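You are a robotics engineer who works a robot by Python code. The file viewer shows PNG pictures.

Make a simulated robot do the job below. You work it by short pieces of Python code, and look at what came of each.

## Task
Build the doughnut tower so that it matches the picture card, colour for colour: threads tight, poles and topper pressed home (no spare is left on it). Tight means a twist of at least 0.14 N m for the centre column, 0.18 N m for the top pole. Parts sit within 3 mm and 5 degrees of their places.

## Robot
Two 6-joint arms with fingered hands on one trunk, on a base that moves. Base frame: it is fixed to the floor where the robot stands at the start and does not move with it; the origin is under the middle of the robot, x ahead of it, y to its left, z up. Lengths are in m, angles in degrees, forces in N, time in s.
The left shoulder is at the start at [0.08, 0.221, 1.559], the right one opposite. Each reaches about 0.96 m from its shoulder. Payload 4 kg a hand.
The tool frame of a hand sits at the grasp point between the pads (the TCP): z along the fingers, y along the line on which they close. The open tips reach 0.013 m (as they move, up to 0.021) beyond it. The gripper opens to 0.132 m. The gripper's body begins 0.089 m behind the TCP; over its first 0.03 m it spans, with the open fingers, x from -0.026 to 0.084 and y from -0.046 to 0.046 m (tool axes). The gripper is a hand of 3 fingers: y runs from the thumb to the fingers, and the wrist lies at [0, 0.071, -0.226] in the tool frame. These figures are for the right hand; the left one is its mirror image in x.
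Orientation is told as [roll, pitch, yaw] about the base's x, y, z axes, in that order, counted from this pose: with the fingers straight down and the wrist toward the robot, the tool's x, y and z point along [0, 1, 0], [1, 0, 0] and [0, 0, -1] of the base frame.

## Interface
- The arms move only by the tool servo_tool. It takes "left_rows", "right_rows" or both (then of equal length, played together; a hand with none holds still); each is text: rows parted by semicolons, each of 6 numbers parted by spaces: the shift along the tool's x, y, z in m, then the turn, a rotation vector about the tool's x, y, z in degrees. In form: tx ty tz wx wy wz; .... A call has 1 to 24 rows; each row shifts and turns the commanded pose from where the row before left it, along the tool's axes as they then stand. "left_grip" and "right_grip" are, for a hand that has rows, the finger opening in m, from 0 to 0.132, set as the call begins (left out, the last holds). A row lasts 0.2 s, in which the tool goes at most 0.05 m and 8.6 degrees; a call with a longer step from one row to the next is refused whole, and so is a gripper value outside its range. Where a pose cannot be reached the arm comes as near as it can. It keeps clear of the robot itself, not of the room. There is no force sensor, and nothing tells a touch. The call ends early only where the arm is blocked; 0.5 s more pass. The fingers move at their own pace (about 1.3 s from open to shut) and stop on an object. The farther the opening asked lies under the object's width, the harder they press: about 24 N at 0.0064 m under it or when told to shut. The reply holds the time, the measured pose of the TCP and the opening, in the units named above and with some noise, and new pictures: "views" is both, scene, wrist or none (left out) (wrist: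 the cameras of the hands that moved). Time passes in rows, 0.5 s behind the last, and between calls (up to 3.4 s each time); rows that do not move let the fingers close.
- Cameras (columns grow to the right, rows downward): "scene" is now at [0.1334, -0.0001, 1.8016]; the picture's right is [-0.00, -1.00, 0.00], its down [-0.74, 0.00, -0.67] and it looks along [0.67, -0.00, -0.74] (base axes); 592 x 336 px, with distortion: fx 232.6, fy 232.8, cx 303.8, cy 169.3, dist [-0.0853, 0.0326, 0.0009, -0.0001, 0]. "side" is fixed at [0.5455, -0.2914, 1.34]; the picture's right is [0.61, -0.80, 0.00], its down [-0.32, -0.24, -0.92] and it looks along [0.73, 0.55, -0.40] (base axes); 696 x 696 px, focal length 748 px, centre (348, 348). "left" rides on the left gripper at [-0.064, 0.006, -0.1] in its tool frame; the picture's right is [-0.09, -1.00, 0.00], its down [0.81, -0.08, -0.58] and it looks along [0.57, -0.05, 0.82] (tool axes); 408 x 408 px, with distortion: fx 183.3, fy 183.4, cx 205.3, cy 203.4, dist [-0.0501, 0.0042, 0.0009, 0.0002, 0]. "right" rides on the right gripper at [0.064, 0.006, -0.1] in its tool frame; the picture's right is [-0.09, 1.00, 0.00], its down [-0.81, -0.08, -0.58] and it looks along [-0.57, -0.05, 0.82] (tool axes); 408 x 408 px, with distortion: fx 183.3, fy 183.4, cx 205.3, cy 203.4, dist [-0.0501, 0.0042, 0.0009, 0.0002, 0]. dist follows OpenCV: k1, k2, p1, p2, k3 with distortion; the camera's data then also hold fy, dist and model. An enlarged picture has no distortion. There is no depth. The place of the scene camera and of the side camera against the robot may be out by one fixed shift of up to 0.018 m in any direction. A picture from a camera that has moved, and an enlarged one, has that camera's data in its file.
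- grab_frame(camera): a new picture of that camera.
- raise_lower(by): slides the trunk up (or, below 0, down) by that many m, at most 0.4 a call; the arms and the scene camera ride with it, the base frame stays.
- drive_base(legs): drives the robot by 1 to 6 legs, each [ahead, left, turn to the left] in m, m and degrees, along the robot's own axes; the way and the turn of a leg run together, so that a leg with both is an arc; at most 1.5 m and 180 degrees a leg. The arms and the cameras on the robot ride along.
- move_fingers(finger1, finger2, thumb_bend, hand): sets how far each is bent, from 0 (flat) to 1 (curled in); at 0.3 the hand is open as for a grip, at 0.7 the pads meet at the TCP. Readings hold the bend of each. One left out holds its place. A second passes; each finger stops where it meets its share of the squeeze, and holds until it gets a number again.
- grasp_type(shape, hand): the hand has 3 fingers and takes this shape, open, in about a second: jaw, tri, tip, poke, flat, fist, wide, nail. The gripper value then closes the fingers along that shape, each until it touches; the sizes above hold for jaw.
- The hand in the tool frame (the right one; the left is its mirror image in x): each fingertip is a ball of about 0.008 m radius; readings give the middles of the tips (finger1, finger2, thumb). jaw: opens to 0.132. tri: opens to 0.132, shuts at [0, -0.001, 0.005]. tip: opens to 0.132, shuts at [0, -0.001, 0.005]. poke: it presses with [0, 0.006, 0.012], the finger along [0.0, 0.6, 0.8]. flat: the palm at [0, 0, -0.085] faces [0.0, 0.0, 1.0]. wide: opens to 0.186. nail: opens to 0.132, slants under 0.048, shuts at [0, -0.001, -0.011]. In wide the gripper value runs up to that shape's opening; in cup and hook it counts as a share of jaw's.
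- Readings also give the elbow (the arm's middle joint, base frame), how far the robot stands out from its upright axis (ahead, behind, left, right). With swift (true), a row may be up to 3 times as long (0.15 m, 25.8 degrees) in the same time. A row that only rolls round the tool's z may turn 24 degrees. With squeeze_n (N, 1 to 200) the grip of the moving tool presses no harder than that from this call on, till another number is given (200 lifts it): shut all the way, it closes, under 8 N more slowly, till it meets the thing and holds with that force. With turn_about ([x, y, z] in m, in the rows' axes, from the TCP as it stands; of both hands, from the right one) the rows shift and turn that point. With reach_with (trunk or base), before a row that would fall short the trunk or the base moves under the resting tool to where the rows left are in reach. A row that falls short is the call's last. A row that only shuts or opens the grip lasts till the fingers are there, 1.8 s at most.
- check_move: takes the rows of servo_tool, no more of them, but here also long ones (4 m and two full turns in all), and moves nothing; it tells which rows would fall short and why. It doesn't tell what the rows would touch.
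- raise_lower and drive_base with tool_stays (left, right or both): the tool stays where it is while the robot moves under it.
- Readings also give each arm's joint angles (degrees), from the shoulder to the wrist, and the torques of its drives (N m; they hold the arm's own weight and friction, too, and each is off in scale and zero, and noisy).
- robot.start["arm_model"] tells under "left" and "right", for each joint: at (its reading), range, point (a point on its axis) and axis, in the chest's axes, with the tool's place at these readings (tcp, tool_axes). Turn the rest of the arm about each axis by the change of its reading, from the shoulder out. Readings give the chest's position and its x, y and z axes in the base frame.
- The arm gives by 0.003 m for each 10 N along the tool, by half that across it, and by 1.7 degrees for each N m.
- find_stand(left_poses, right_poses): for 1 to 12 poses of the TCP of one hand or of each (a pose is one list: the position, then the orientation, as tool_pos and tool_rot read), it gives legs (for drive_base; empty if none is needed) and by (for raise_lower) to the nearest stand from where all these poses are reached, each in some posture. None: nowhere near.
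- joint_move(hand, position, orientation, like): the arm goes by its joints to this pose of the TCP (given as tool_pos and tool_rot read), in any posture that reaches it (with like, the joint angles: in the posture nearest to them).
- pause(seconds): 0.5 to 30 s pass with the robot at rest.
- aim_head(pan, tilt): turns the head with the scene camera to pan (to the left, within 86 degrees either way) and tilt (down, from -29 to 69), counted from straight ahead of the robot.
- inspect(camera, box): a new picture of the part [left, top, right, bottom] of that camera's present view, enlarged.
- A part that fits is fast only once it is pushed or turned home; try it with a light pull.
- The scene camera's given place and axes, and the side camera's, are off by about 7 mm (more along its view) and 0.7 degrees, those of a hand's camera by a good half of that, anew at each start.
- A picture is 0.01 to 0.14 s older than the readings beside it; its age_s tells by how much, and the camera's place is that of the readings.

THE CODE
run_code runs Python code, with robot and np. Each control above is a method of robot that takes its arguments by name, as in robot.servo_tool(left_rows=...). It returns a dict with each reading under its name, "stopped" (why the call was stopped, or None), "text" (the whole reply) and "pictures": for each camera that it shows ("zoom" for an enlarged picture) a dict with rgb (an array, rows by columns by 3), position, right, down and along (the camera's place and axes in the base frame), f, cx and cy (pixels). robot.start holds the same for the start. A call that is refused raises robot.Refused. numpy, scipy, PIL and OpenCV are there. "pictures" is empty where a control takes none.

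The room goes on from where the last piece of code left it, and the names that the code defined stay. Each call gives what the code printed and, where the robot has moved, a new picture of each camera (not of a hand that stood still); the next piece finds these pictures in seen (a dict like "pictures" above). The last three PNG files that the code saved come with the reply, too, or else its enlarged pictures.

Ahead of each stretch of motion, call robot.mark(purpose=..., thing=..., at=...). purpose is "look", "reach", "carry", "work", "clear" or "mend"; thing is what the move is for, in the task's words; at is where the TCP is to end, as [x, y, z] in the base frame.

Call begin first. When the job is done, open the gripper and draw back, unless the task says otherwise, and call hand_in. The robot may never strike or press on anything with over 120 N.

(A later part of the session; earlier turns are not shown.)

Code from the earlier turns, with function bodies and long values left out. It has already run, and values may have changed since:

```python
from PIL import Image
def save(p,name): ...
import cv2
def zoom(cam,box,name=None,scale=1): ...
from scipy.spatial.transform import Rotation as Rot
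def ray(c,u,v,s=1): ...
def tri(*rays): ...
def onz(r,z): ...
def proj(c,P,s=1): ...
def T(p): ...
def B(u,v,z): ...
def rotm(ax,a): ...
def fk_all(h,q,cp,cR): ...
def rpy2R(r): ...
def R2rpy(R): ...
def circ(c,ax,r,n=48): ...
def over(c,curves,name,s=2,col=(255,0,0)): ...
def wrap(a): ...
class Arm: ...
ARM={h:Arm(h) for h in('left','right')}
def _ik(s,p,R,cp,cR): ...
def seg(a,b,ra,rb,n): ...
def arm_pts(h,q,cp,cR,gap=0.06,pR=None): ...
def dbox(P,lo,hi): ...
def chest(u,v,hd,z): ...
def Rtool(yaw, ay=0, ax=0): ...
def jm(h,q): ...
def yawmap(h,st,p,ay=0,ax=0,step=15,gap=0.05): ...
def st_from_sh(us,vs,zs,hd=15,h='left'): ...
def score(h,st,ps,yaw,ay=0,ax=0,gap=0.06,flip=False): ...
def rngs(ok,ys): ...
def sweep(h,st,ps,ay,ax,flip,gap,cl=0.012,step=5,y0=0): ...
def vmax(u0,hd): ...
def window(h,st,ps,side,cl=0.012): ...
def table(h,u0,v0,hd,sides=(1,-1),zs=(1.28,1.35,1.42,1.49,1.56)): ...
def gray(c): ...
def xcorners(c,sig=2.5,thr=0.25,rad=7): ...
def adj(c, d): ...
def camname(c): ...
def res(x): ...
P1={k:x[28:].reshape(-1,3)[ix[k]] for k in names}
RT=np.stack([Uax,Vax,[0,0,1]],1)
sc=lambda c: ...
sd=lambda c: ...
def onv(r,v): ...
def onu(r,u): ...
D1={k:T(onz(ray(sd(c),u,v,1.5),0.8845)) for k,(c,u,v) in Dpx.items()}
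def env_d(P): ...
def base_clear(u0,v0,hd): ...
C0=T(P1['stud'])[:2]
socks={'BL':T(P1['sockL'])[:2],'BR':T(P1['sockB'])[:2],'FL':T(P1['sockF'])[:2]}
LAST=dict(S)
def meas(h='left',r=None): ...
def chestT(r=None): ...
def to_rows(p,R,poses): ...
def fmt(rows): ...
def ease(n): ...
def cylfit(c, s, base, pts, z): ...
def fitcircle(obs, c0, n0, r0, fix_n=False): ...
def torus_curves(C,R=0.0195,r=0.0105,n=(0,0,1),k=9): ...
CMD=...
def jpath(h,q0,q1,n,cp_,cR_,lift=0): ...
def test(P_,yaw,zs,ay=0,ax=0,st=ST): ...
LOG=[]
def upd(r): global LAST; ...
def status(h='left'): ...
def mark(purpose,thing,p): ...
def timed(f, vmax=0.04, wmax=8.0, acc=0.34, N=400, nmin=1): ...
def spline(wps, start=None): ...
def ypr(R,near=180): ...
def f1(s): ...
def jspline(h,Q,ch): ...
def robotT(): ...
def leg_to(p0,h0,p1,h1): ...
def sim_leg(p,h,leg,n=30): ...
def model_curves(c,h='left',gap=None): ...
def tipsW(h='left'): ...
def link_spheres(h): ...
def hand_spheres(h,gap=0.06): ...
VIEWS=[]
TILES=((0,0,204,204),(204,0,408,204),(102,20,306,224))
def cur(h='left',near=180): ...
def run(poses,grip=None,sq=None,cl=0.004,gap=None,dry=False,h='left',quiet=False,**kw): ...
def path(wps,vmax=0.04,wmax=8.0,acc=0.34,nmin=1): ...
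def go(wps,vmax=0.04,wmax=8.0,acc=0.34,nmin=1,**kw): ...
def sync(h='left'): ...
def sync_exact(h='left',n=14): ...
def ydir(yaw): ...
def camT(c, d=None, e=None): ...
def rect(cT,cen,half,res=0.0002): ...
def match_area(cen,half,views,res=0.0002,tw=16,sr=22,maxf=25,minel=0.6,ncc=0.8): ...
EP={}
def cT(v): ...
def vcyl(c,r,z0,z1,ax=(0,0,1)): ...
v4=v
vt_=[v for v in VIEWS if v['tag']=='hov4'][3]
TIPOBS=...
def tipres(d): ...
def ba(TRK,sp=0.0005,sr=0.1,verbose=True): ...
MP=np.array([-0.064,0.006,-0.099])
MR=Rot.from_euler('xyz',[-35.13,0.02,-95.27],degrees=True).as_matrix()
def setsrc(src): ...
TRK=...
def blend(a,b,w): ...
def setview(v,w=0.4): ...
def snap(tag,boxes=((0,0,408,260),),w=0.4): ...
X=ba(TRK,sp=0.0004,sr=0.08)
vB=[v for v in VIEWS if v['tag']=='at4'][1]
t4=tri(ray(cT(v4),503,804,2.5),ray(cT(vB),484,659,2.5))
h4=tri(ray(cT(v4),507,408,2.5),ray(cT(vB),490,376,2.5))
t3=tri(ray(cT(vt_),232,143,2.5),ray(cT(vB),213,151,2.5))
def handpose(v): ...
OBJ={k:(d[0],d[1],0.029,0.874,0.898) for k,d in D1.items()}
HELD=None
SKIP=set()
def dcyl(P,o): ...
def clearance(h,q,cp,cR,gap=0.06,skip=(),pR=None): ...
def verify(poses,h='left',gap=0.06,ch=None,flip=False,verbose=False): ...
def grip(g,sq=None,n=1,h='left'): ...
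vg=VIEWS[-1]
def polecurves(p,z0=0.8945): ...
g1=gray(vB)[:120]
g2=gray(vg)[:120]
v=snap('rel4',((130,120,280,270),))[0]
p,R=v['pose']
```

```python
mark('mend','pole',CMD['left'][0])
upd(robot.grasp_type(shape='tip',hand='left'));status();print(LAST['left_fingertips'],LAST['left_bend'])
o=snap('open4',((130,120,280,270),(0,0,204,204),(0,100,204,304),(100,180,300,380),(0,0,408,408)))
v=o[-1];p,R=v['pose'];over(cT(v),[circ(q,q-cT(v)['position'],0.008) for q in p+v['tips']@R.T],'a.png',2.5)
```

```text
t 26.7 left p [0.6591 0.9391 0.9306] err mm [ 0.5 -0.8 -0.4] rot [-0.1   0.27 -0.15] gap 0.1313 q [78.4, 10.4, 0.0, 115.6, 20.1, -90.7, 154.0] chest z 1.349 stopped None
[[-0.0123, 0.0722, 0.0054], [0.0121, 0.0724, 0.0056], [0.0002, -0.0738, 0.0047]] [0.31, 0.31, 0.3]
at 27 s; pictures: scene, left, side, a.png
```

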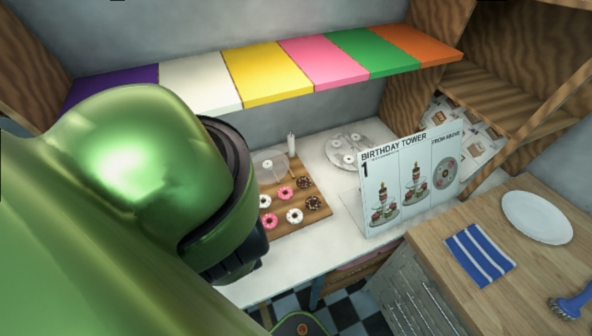

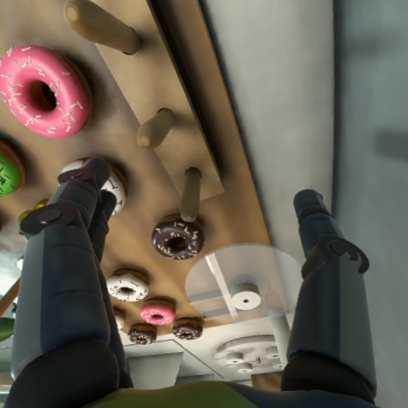

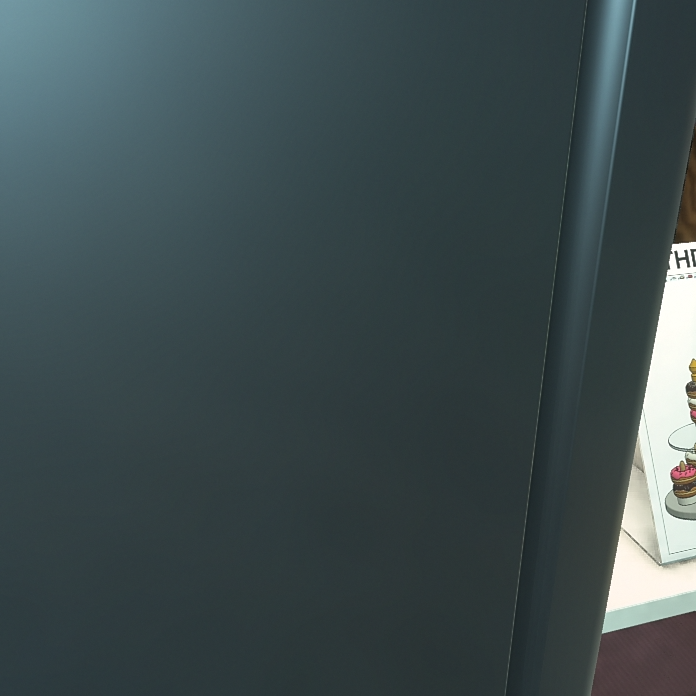

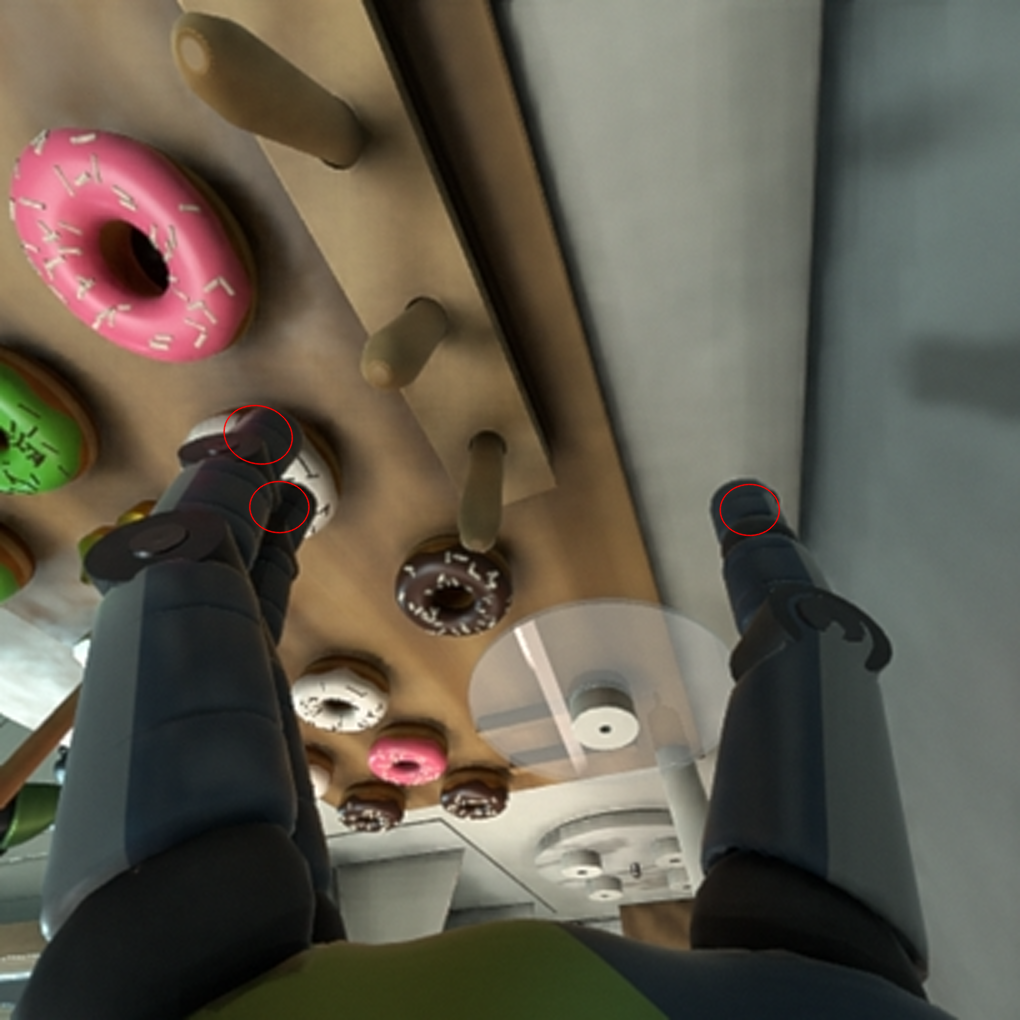

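```python
vo=o[0];over(cT(vo),[],'a.png',2.5)
def find_donut(k,views,guess=None,show=None):
    pass
# tray shift from the sprinkles seen before and after
iA=[i for i,v in enumerate(VIEWS) if v['tag'] in('at4','hov4','in2')];iB=[i for i,v in enumerate(VIEWS) if v['tag']=='open4']
def bestview(cen,half,idx,res=0.0002):
    b=None
    for i in idx:
        c=cT(VIEWS[i]);d=np.array(cen)-c['position'];L=np.linalg.norm(d)
        if d@c['along']<0.03: continue
        im,ok,uv=rect(c,cen,half,res);s=ok.mean()**3*min(c['f']/L,1/res)*(-d[2]/L)
        if b is None or s>b[0]: b=(s,im,i)
    return b
A_=[];B_=[];ims=[]
for k in('pinkA','chocA','whiteB','pinkC','chocB'):
    cen=[*D1[k][:2],0.897];ia=[i for i in iA if VIEWS[i]['tag']=='at4'] if k in('pinkA','chocA') else [i for i in iA if VIEWS[i]['tag']=='hov4']
    a_=bestview(cen,0.045,ia)[1];b_=bestview(cen,0.045,iB)[1];ims.append(np.vstack([a_,b_]))
    ga,gb=[cv2.cvtColor(x,cv2.COLOR_RGB2GRAY) for x in(a_,b_)];r=cv2.matchTemplate(gb,ga[100:-100,100:-100],cv2.TM_CCOEFF_NORMED);_,mx,_,(x,y)=cv2.minMaxLoc(r)
    print(k,round(mx,2),(x-100)*0.2,-(y-100)*0.2)
Image.fromarray(np.hstack(ims)).resize((1500,600)).save('b.png')
```

```text
pinkA 0.97 -1.2000000000000002 -8.200000000000001
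chocA 0.96 -1.4000000000000001 -5.800000000000001
whiteB 0.78 0.4 -5.6000000000000005
pinkC 0.95 0.8 -4.6000000000000005
chocB 0.96 1.4000000000000001 -3.6
at 27 s; pictures: a.png, b.png
```

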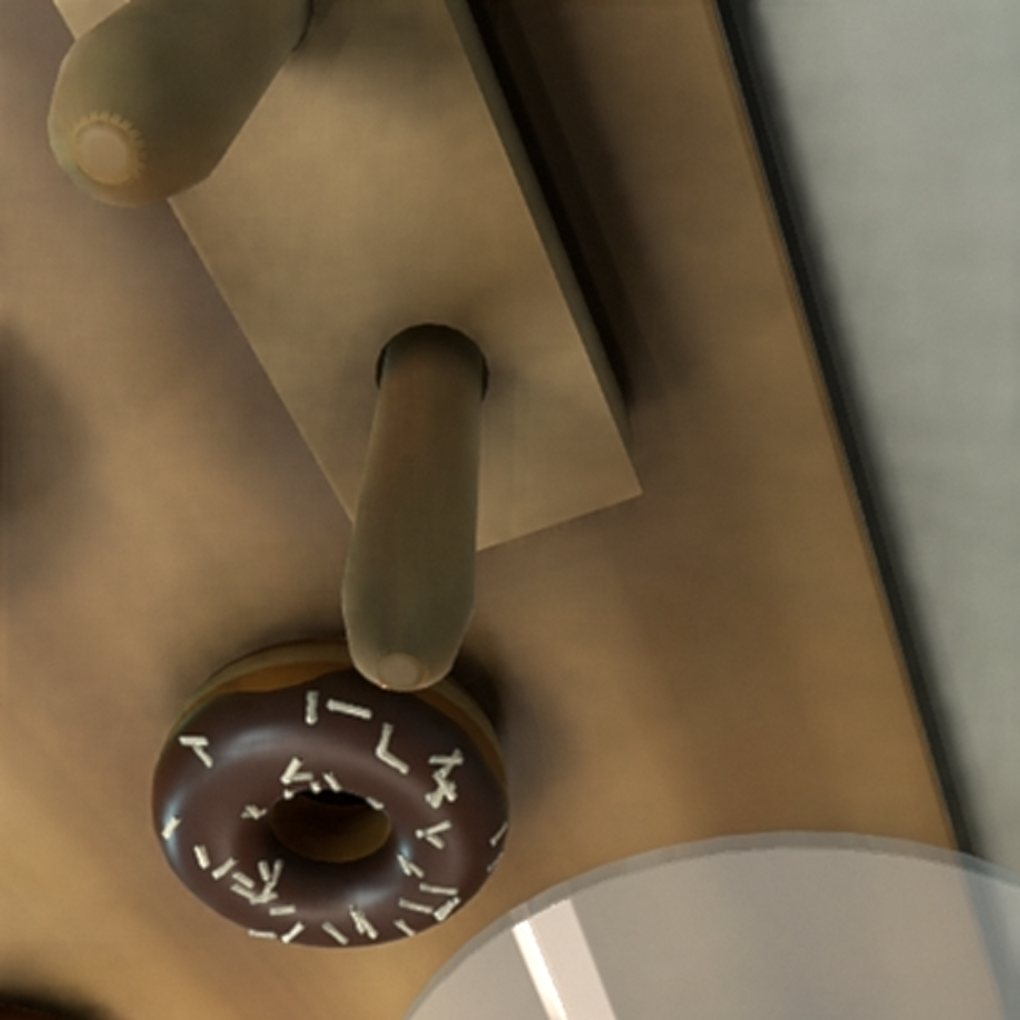

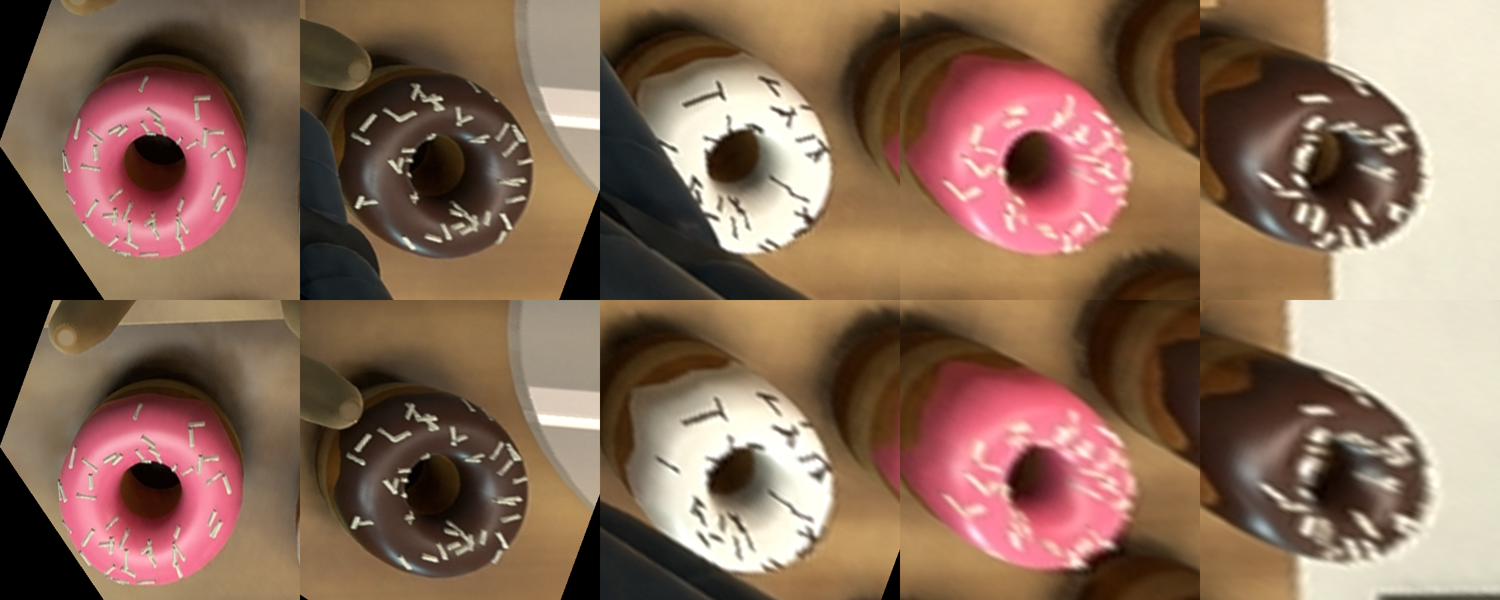

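```python
def traymove(p):
    p=np.array(p,float);c=np.array([0.725,0.8976]);p[:2]=c+[-0.0014,-0.0059]+rotm([0,0,1],np.radians(0.72))[:2,:2]@(p[:2]-c);return p
D2={k:traymove(v+[0.001,0.002,0]) for k,v in D1.items()}
for k,o_ in list(OBJ.items()):
    if not k.startswith('sock') and k!='marble': OBJ[k]=tuple(traymove([o_[0]+(0.001 if k in D1 else 0),o_[1]+(0.002 if k in D1 else 0),0])[:2])+tuple(o_[2:])
h4=onz(ray(cT(vo),432,376,2.5),0.8957);t4=onz(ray(cT(vo),400,668,2.5),0.951);print(h4,t4,traymove([0.6573,0.9376,0.8957]))
tg=h4-0.001*ydir(245)
mark('reach','pole',[*tg[:2],0.931])
go([[tg[0],tg[1],0.931,245]],grip=0.026,nmin=5,gap=0.03,cl=0.0)
print(LAST['left_fingertips'],LAST['left_bend'])
v=snap('at4b',((130,120,280,270),))[0];p,R=v['pose']
over(cT(v),polecurves([*h4[:2],0.951],0.8957)+[circ(q,q-cT(v)['position'],0.008) for q in p+v['tips']@R.T],'a.png',2.5)
```

```text
[0.6552 0.9304 0.8957] [0.6554 0.9306 0.951 ] [0.6554 0.9308 0.8957]
5 rows ((0.0122, 'fing-pole3', 1), 17.3, 'maxdq', 0.5) every row is in reach
t 28.3 left p [0.6558 0.9321 0.93  ] err mm [ 0.1  0.8 -1. ] rot [-0.1   0.27 -0.15] gap 0.0323 q [79.0, 9.4, 0.0, 117.0, 20.5, -91.3, 153.7] chest z 1.349 stopped None
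[[-0.0121, 0.0251, 0.0049], [0.012, 0.0248, 0.005], [-0.0003, -0.0249, 0.0032]] [0.6, 0.6, 0.61]
at 28 s; pictures: scene, left, side, a.png
```

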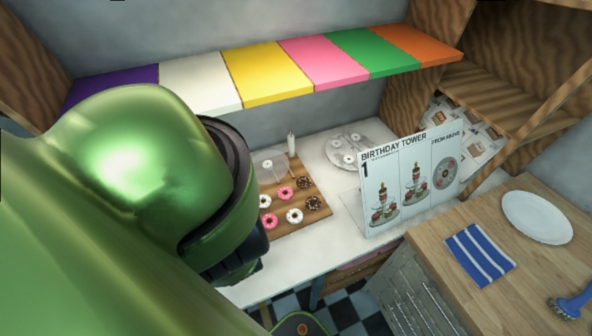

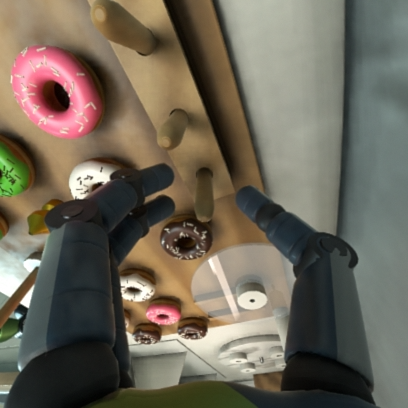

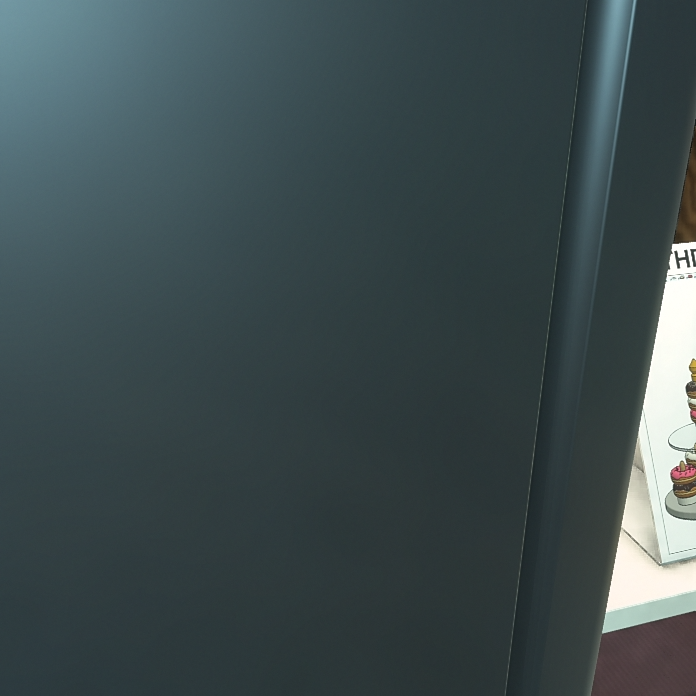

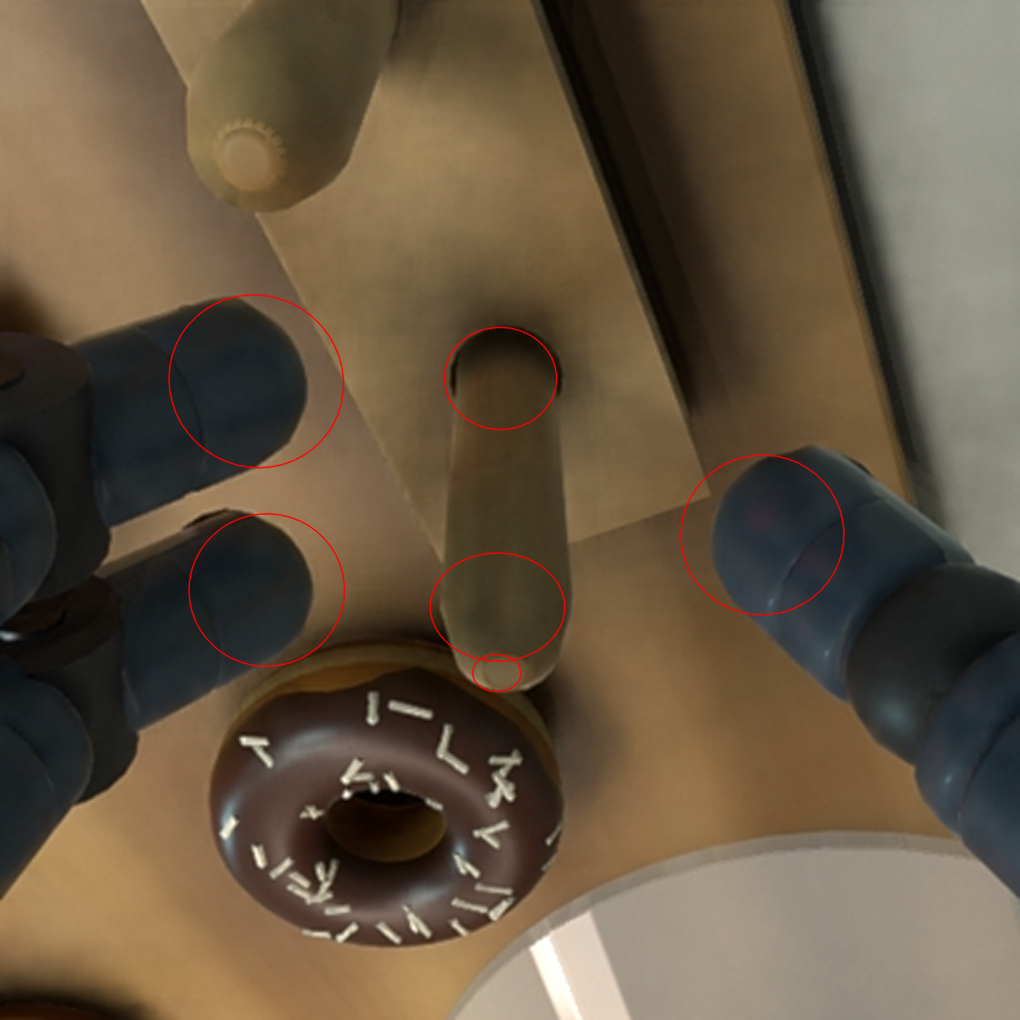

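```python
v=VIEWS[-1];p,R=v['pose'];h4=onz(ray(cT(v),505,378,2.5),0.8957);t4=onz(ray(cT(v),503,672,2.5),0.951);print(R.T@(h4-p),R.T@(t4-p))
m=(R.T@(h4-p)+R.T@(t4-p))/2;d=R@np.array([m[0]-0.0,m[1]-0.0034,0]);print(d)
c=cur(near=245);c[:3]+=d
mark('reach','pole',c[:3])
go([c],grip=0.002,sq=10,nmin=3,gap=0.02,cl=0.0)
upd(robot.pause(seconds=0.5));status()
print(LAST['left_fingertips'],LAST['left_bend'])
v=snap('grip4b',((130,120,280,270),))[0];p,R=v['pose']
over(cT(v),polecurves([*h4[:2],0.951],0.8957)+[circ(q,q-cT(v)['position'],0.008) for q in p+v['tips']@R.T],'a.png',2.5)
```

```text
[-0.0001  0.0009  0.0347] [-0.0001  0.001  -0.0206]
[ 0.001   0.0023 -0.    ]
3 rows ((0.0131, 'fing-pole3', 3), 17.5, 'maxdq', 0.2) every row is in reach
t 30.4 left p [0.6573 0.9343 0.9305] err mm [ 0.6  0.7 -0.5] rot [-0.1   0.27 -0.15] gap 0.0003 q [78.7, 9.6, 0.0, 116.7, 20.3, -91.2, 153.9] chest z 1.349 stopped None
t 30.9 left p [0.6575 0.9342 0.9304] err mm [ 0.8  0.6 -0.6] rot [-0.14  0.18 -0.15] gap 0.0003 q [78.8, 9.6, 0.0, 116.7, 20.3, -91.2, 153.9] chest z 1.349 stopped None
[[-0.0117, 0.0066, 0.005], [0.0118, 0.0085, 0.0047], [0.0, -0.0066, 0.0028]] [0.71, 0.69, 0.71]
at 31 s; pictures: scene, left, side, a.png
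```

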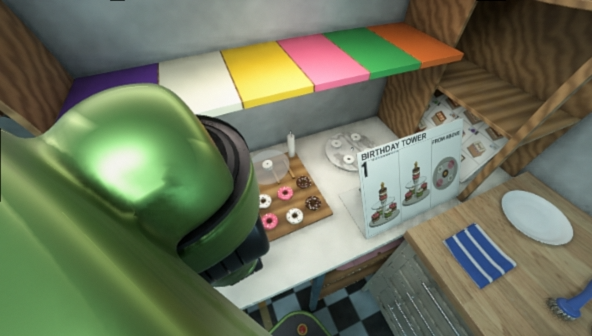

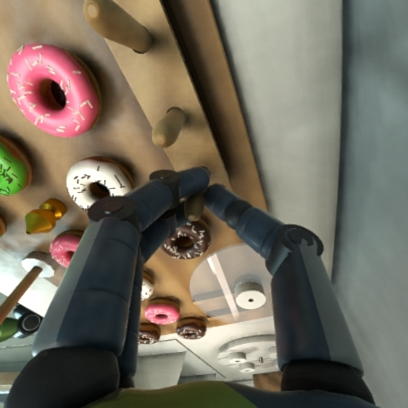

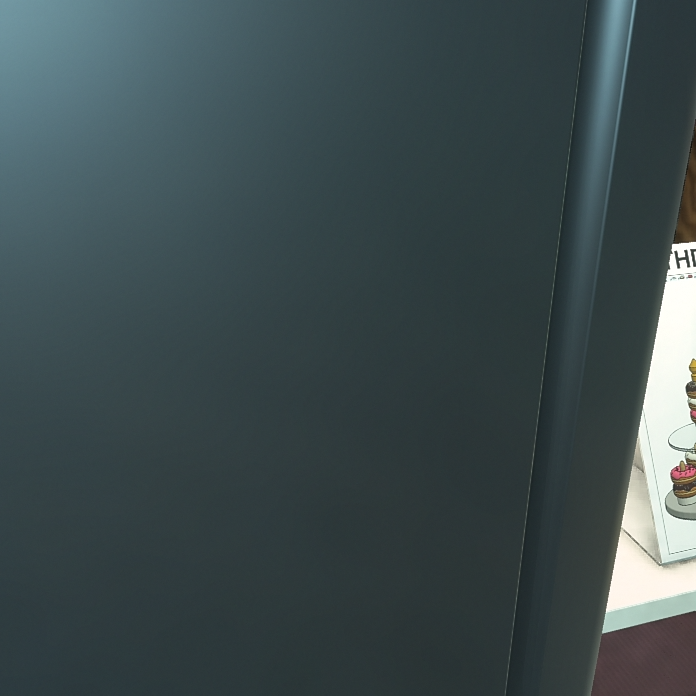

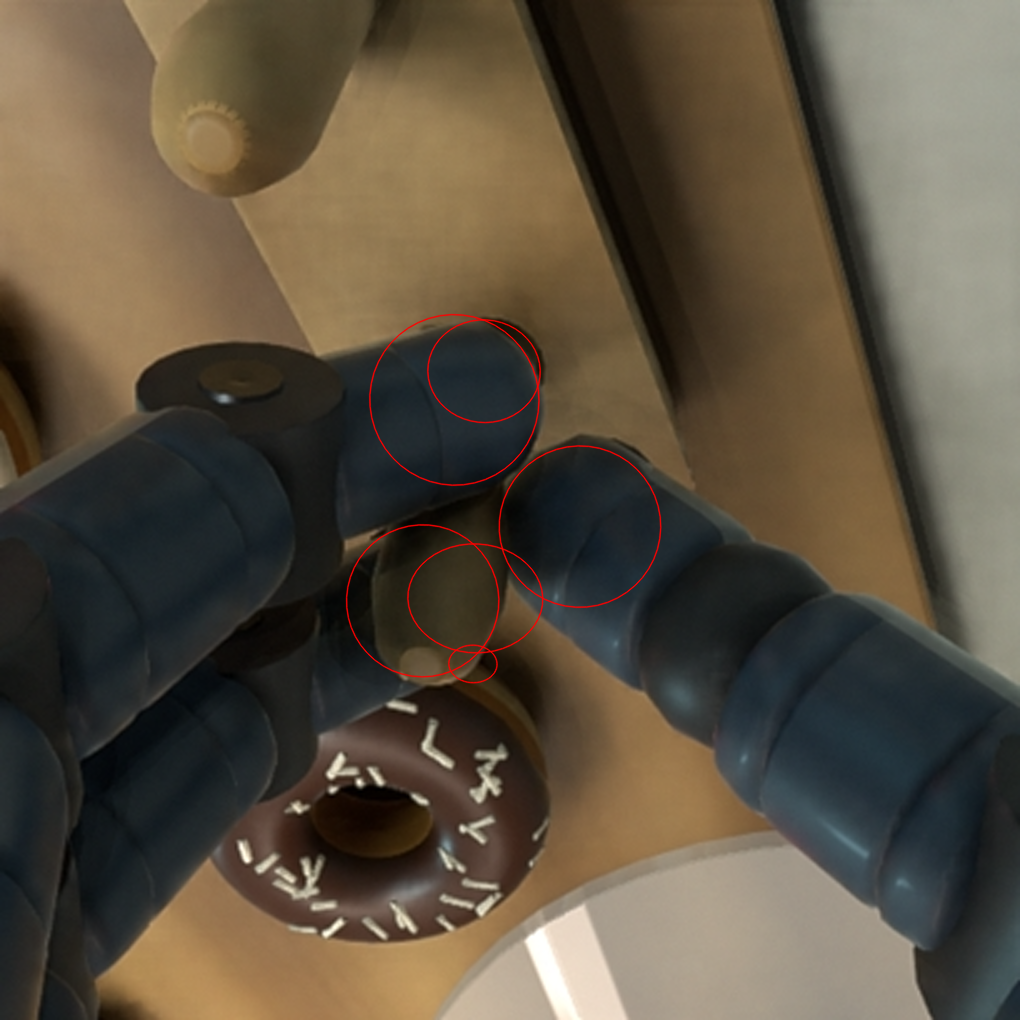

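```python
mark('mend','pole',CMD['left'][0])
p,R=CMD['left'];d=R@np.array([-0.006,0.0034,0])
poses=[(p,R),(p+0.0*d,R),(p+0.3*d,R),(p+0.8*d,R),(p+d,R)]
run(poses,grip=0.026,gap=0.026,cl=0.0)
print(LAST['left_fingertips'],LAST['left_bend'])
v=snap('at4c',((130,120,280,270),))[0];p,R=v['pose'];print(R.T@(h4-p))
over(cT(v),polecurves([*h4[:2],0.951],0.8957)+[circ(q,q-cT(v)['position'],0.008) for q in p+v['tips']@R.T],'a.png',2.5)
```

```text
5 rows ((0.0082, 'fing-pole3', 5), 17.5, 'maxdq', 0.5) every row is in reach
t 32.9 left p [0.6498 0.9334 0.9307] err mm [ 0.   0.3 -0.3] rot [-0.14  0.18 -0.15] gap 0.0274 q [79.8, 9.7, 0.0, 116.6, 21.0, -91.4, 153.0] chest z 1.349 stopped None
[[-0.0116, 0.021, 0.0047], [0.0114, 0.0212, 0.0047], [-0.0003, -0.0219, 0.0045]] [0.62, 0.62, 0.62]
[ 0.0059 -0.0003  0.0351]
at 33 s; pictures: scene, left, side, a.png
```

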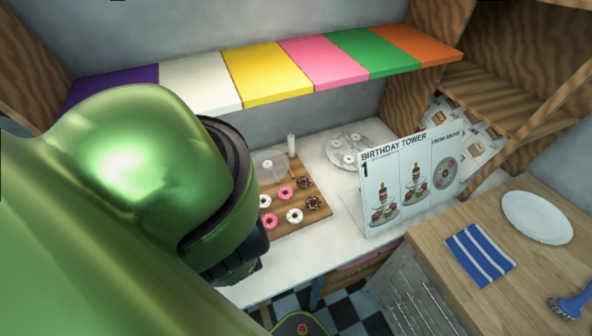

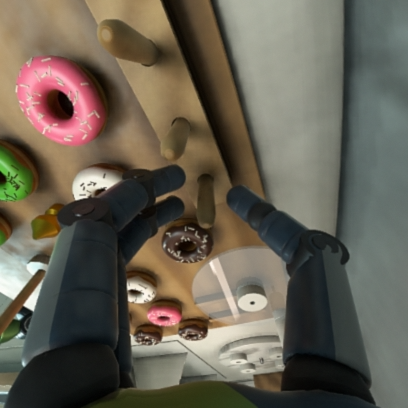

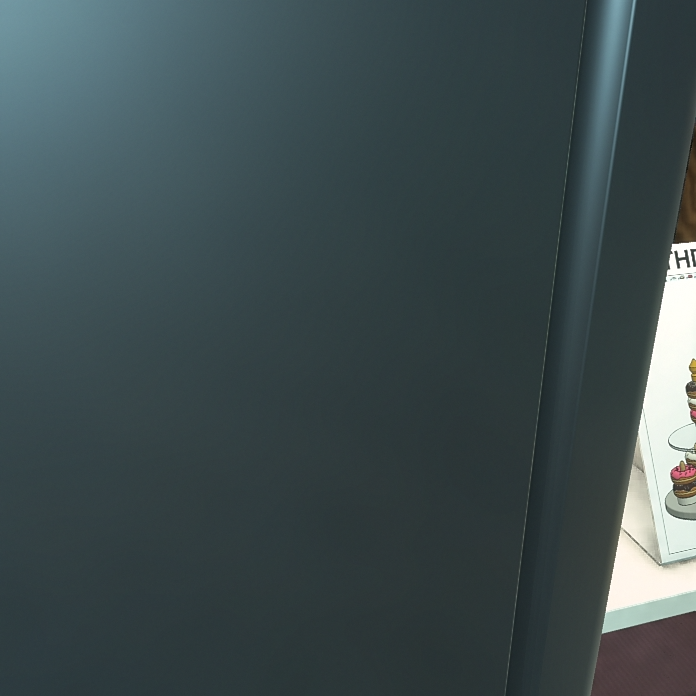

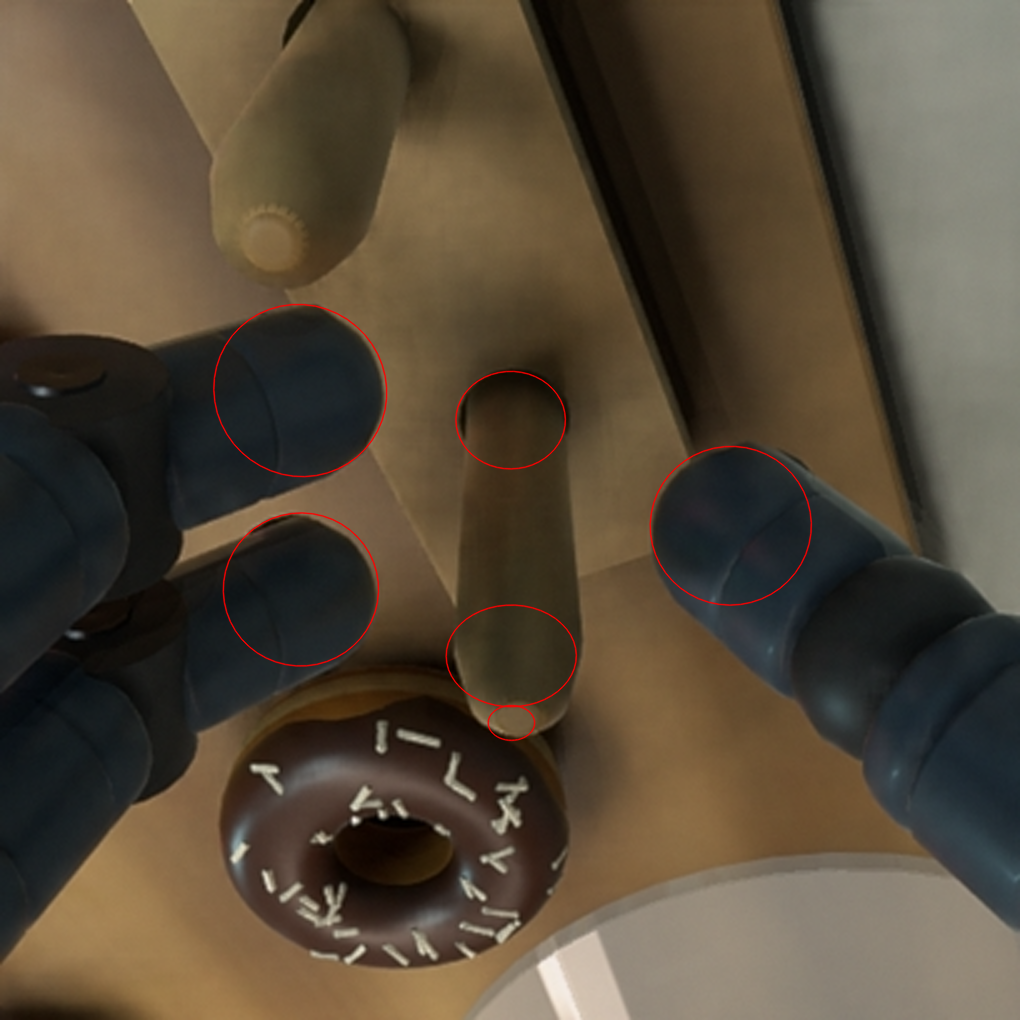

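```python
mark('reach','pole',CMD['left'][0])
upd(robot.move_fingers(finger2=0.71,thumb_bend=0.71,hand='left'));status();print(LAST['left_fingertips'],LAST['left_bend'])
v=snap('pinch4',((130,120,280,270),))[0];p,R=v['pose']
over(cT(v),polecurves([*h4[:2],0.951],0.8957)+[circ(q,q-cT(v)['position'],0.008) for q in p+v['tips']@R.T],'a.png',2.5)
```

```text
t 34.2 left p [0.6498 0.9333 0.9309] err mm [ 0.1  0.3 -0.1] rot [-0.14  0.18 -0.15] gap 0.0166 q [79.8, 9.7, 0.0, 116.7, 21.0, -91.5, 153.1] chest z 1.349 stopped None
[[-0.0116, 0.021, 0.0047], [0.0122, 0.0138, 0.0069], [-0.0002, -0.0082, 0.0036]] [0.62, 0.66, 0.7]
at 34 s; pictures: scene, left, side, a.png
```

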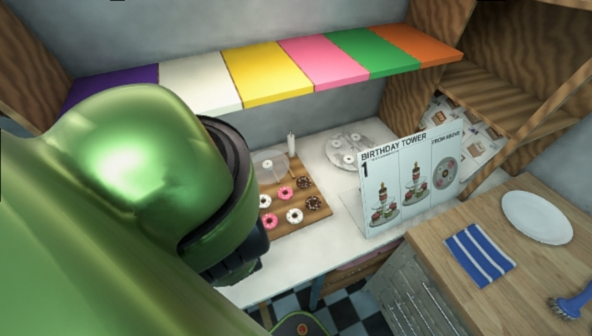

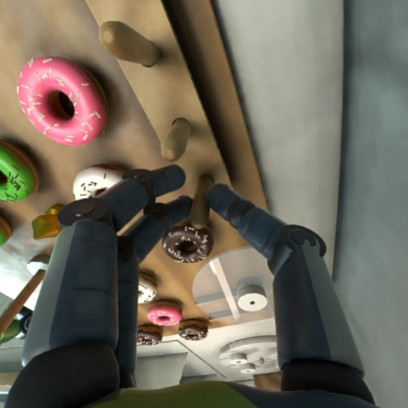

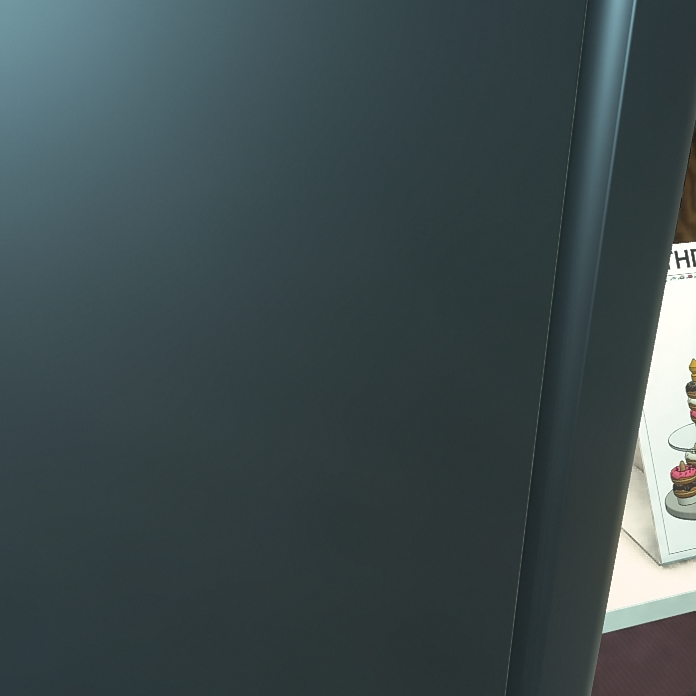

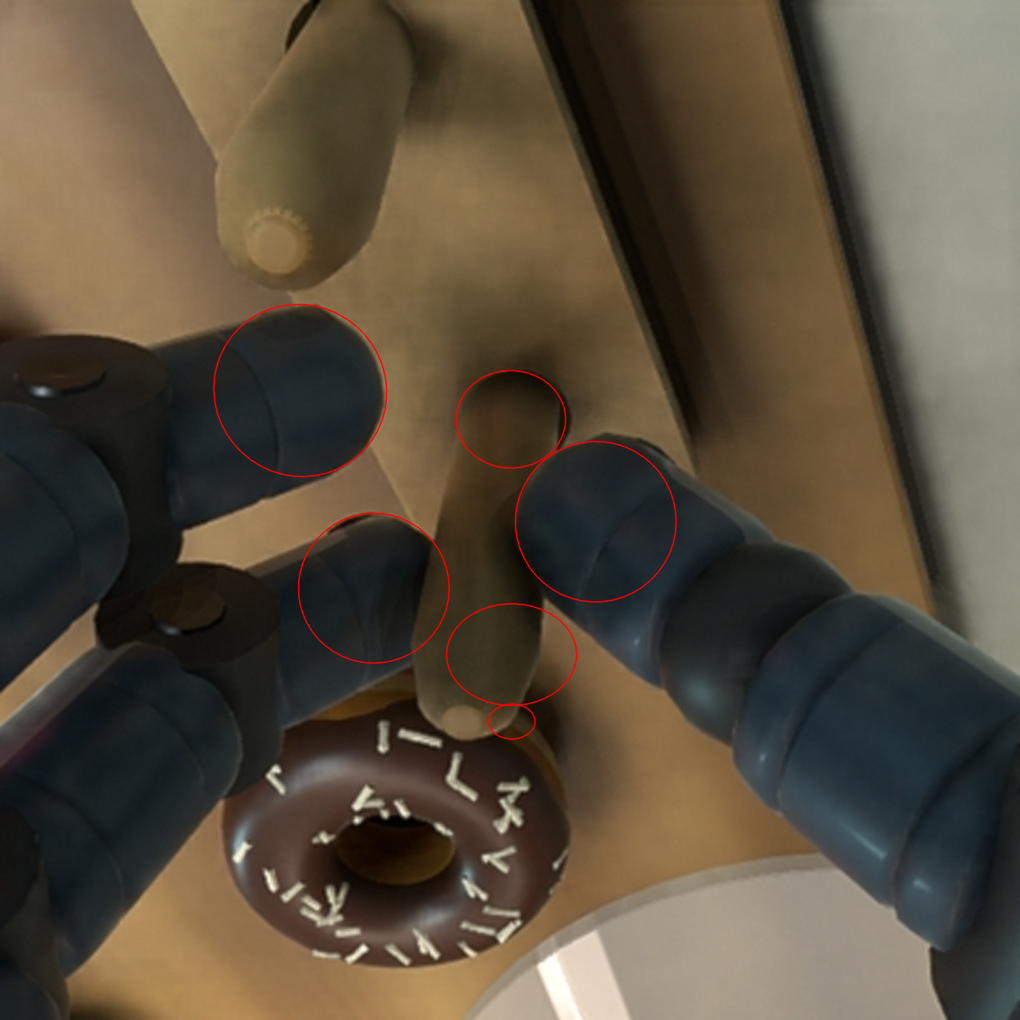

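```python
HELD=seg([0.006,0.003,-0.018],[0.006,0,0.052],0.006,0.006,8)
SKIP={'sockBR','sockBL','sockFL','sockFR','marble'}
for k,s in socks.items():
    print(k)
    for y in range(130,215,12): print('   ',y,verify([(np.r_[s,z],Rtool(y)) for z in(0.972,0.93,0.90)],gap=0.066)[:2])
```

```text
BL
    130 ((0.0149, 'wrist-wall', 1), 10.0)
    142 ((0.0251, 'wrist-wall', 1), 15.0)
    154 ((0.026, 'held-table', 3), 20.2)
    166 ((0.026, 'held-table', 3), 25.4)
    178 ((0.026, 'held-table', 3), 30.1)
    190 ((0.026, 'held-table', 3), 26.4)
    202 ((0.026, 'held-table', 3), 14.5)
    214 ((0.026, 'held-table', 3), 2.2)
BR
    130 no
    142 no
    154 no
    166 no
    178 no
    190 ((0.026, 'held-table', 3), 12.0)
    202 ((0.026, 'held-table', 3), 12.3)
    214 ((0.026, 'held-table', 3), -2.3)
FL
    130 ((0.026, 'held-table', 3), 4.4)
    142 ((0.026, 'held-table', 3), 10.3)
    154 ((0.026, 'held-table', 3), 15.9)
    166 ((0.026, 'held-table', 3), 21.1)
    178 ((0.026, 'held-table', 3), 25.5)
    190 ((0.026, 'held-table', 3), 17.4)
    202 ((0.026, 'held-table', 3), 6.1)
    214 ((0.026, 'held-table', 3), -5.3)
FR
    130 ((0.026, 'held-table', 3), 12.0)
    142 ((0.026, 'held-table', 3), 23.8)
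    154 ((0.0242, 'fore1-card', 2), 28.6)
    166 ((0.0201, 'fore1-card', 1), 33.2)
    178 ((0.0151, 'fore1-card', 1), 27.8)
    190 ((0.0058, 'fore1-card', 1), 15.5)
    202 ((-0.0036, 'fore1-card', 1), 2.8)
    214 ((-0.0132, 'fore1-card', 1), -5.8)
at 34 s; pictures: none, as the robot has not moved
```

```python
def at(pt,off,yaw,ay=0,ax=0):
    return [*(np.array(pt)-Rtool(yaw,ay,ax)@np.array(off)),yaw,ay,ax]
SKIP=set()
c=cur(near=245);sBR=socks['BR']+[0.001,0.002]
W=[[c[0],c[1],0.945,245],[c[0],c[1],0.962,245],[0.70,0.905,0.975,235],[0.93,0.85,0.975,207,0,-1],[1.15,0.885,0.97,192,0,-3],at([*sBR,0.906],[0.006,0,0.057],188,0,-3.3)]
mark('carry','pole',W[-1][:3])
go(W,gap=0.026)
o=snap('hovBR',((170,110,238,178),(130,100,280,250),(0,0,408,408))+TILES+((0,100,204,304),(204,100,408,304)));print(LAST['left_fingertips'])
over(cT(o[0]),[circ([*sBR,0.893],[0,0,1],0.00615)],'a.png',2.5);over(cT(o[1]),[],'b.png',2.5)
hs=zoom('scene',[305,115,385,175],'c.png',2.5)
```

```text
19 rows ((0.0039, 'elbow-shelf', 19), 9.1, 'maxdq', 15.4) every row is in reach
Traceback (most recent call last):
  File "code56", line 8, in <module>
    go(W,gap=0.026)
    ~~^^^^^^^^^^^^^
  File "code37", line 28, in go
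    def go(wps,vmax=0.04,wmax=8.0,acc=0.34,nmin=1,**kw): run(path(wps,vmax,wmax,acc,nmin),**kw)
                                                         ~~~^^^^^^^^^^^^^^^^^^^^^^^^^^^^^^^^^^^
  File "code37", line 17, in run
    assert not isinstance(v,str) and v[0][0]>cl and txt.startswith('every'),(v,txt)
           ^^^^^^^^^^^^^^^^^^^^^^^^^^^^^^^^^^^^^^^^^^^^^^^^^^^^^^^^^^^^^^^^
AssertionError: (((0.0039, 'elbow-shelf', 19), 9.1, 'maxdq', 15.4), 'every row is in reach')
at 34 s; pictures: scene, side
```

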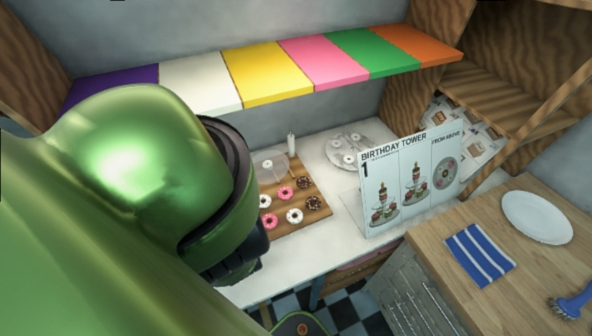

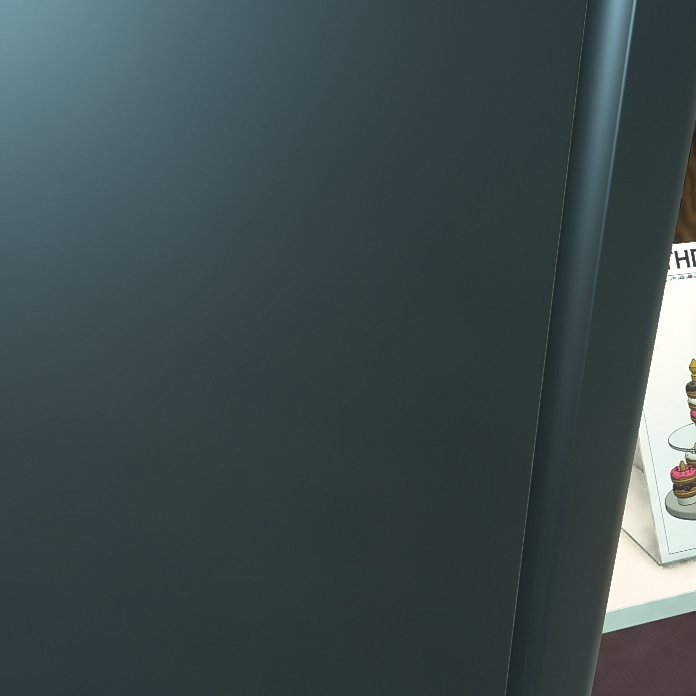

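```python
sk=socks['BL']+[0.001,0.002]
W=[[c[0],c[1],0.945,245],[c[0],c[1],0.962,245],[0.70,0.905,0.975,235],[0.93,0.85,0.975,205,0,-1],[1.08,0.875,0.972,188,0,-3],at([*sk,0.906],[0.006,0,0.057],180,0,-3.3)]
mark('carry','pole',W[-1][:3])
go(W,gap=0.026)
o=snap('hovBL',((170,110,238,178),(130,100,280,250),(0,0,408,408))+TILES+((0,100,204,304),(204,100,408,304)));print(LAST['left_fingertips'])
over(cT(o[0]),[circ([*sk,0.893],[0,0,1],0.00615)],'a.png',2.5);over(cT(o[1]),[],'b.png',2.5)
hs=zoom('scene',[305,115,385,175],'c.png',2.5)
```

```text
17 rows ((0.0082, 'fing-pole3', 1), 13.8, 'maxdq', 11.2) every row is in reach
t 38.3 left p [1.1636 0.9402 0.9629] err mm [ 2.7 -1.2 -0. ] rot [ 0.1   0.1  -0.06] gap 0.0137 q [28.7, 45.5, 0.0, 64.5, 26.4, -84.1, 135.5] chest z 1.349 stopped None
[[-0.0116, 0.021, 0.0047], [0.0119, 0.015, 0.0072], [-0.0006, -0.0049, 0.002]]
at 38 s; pictures: scene, left, side, a.png, b.png, c.png
```

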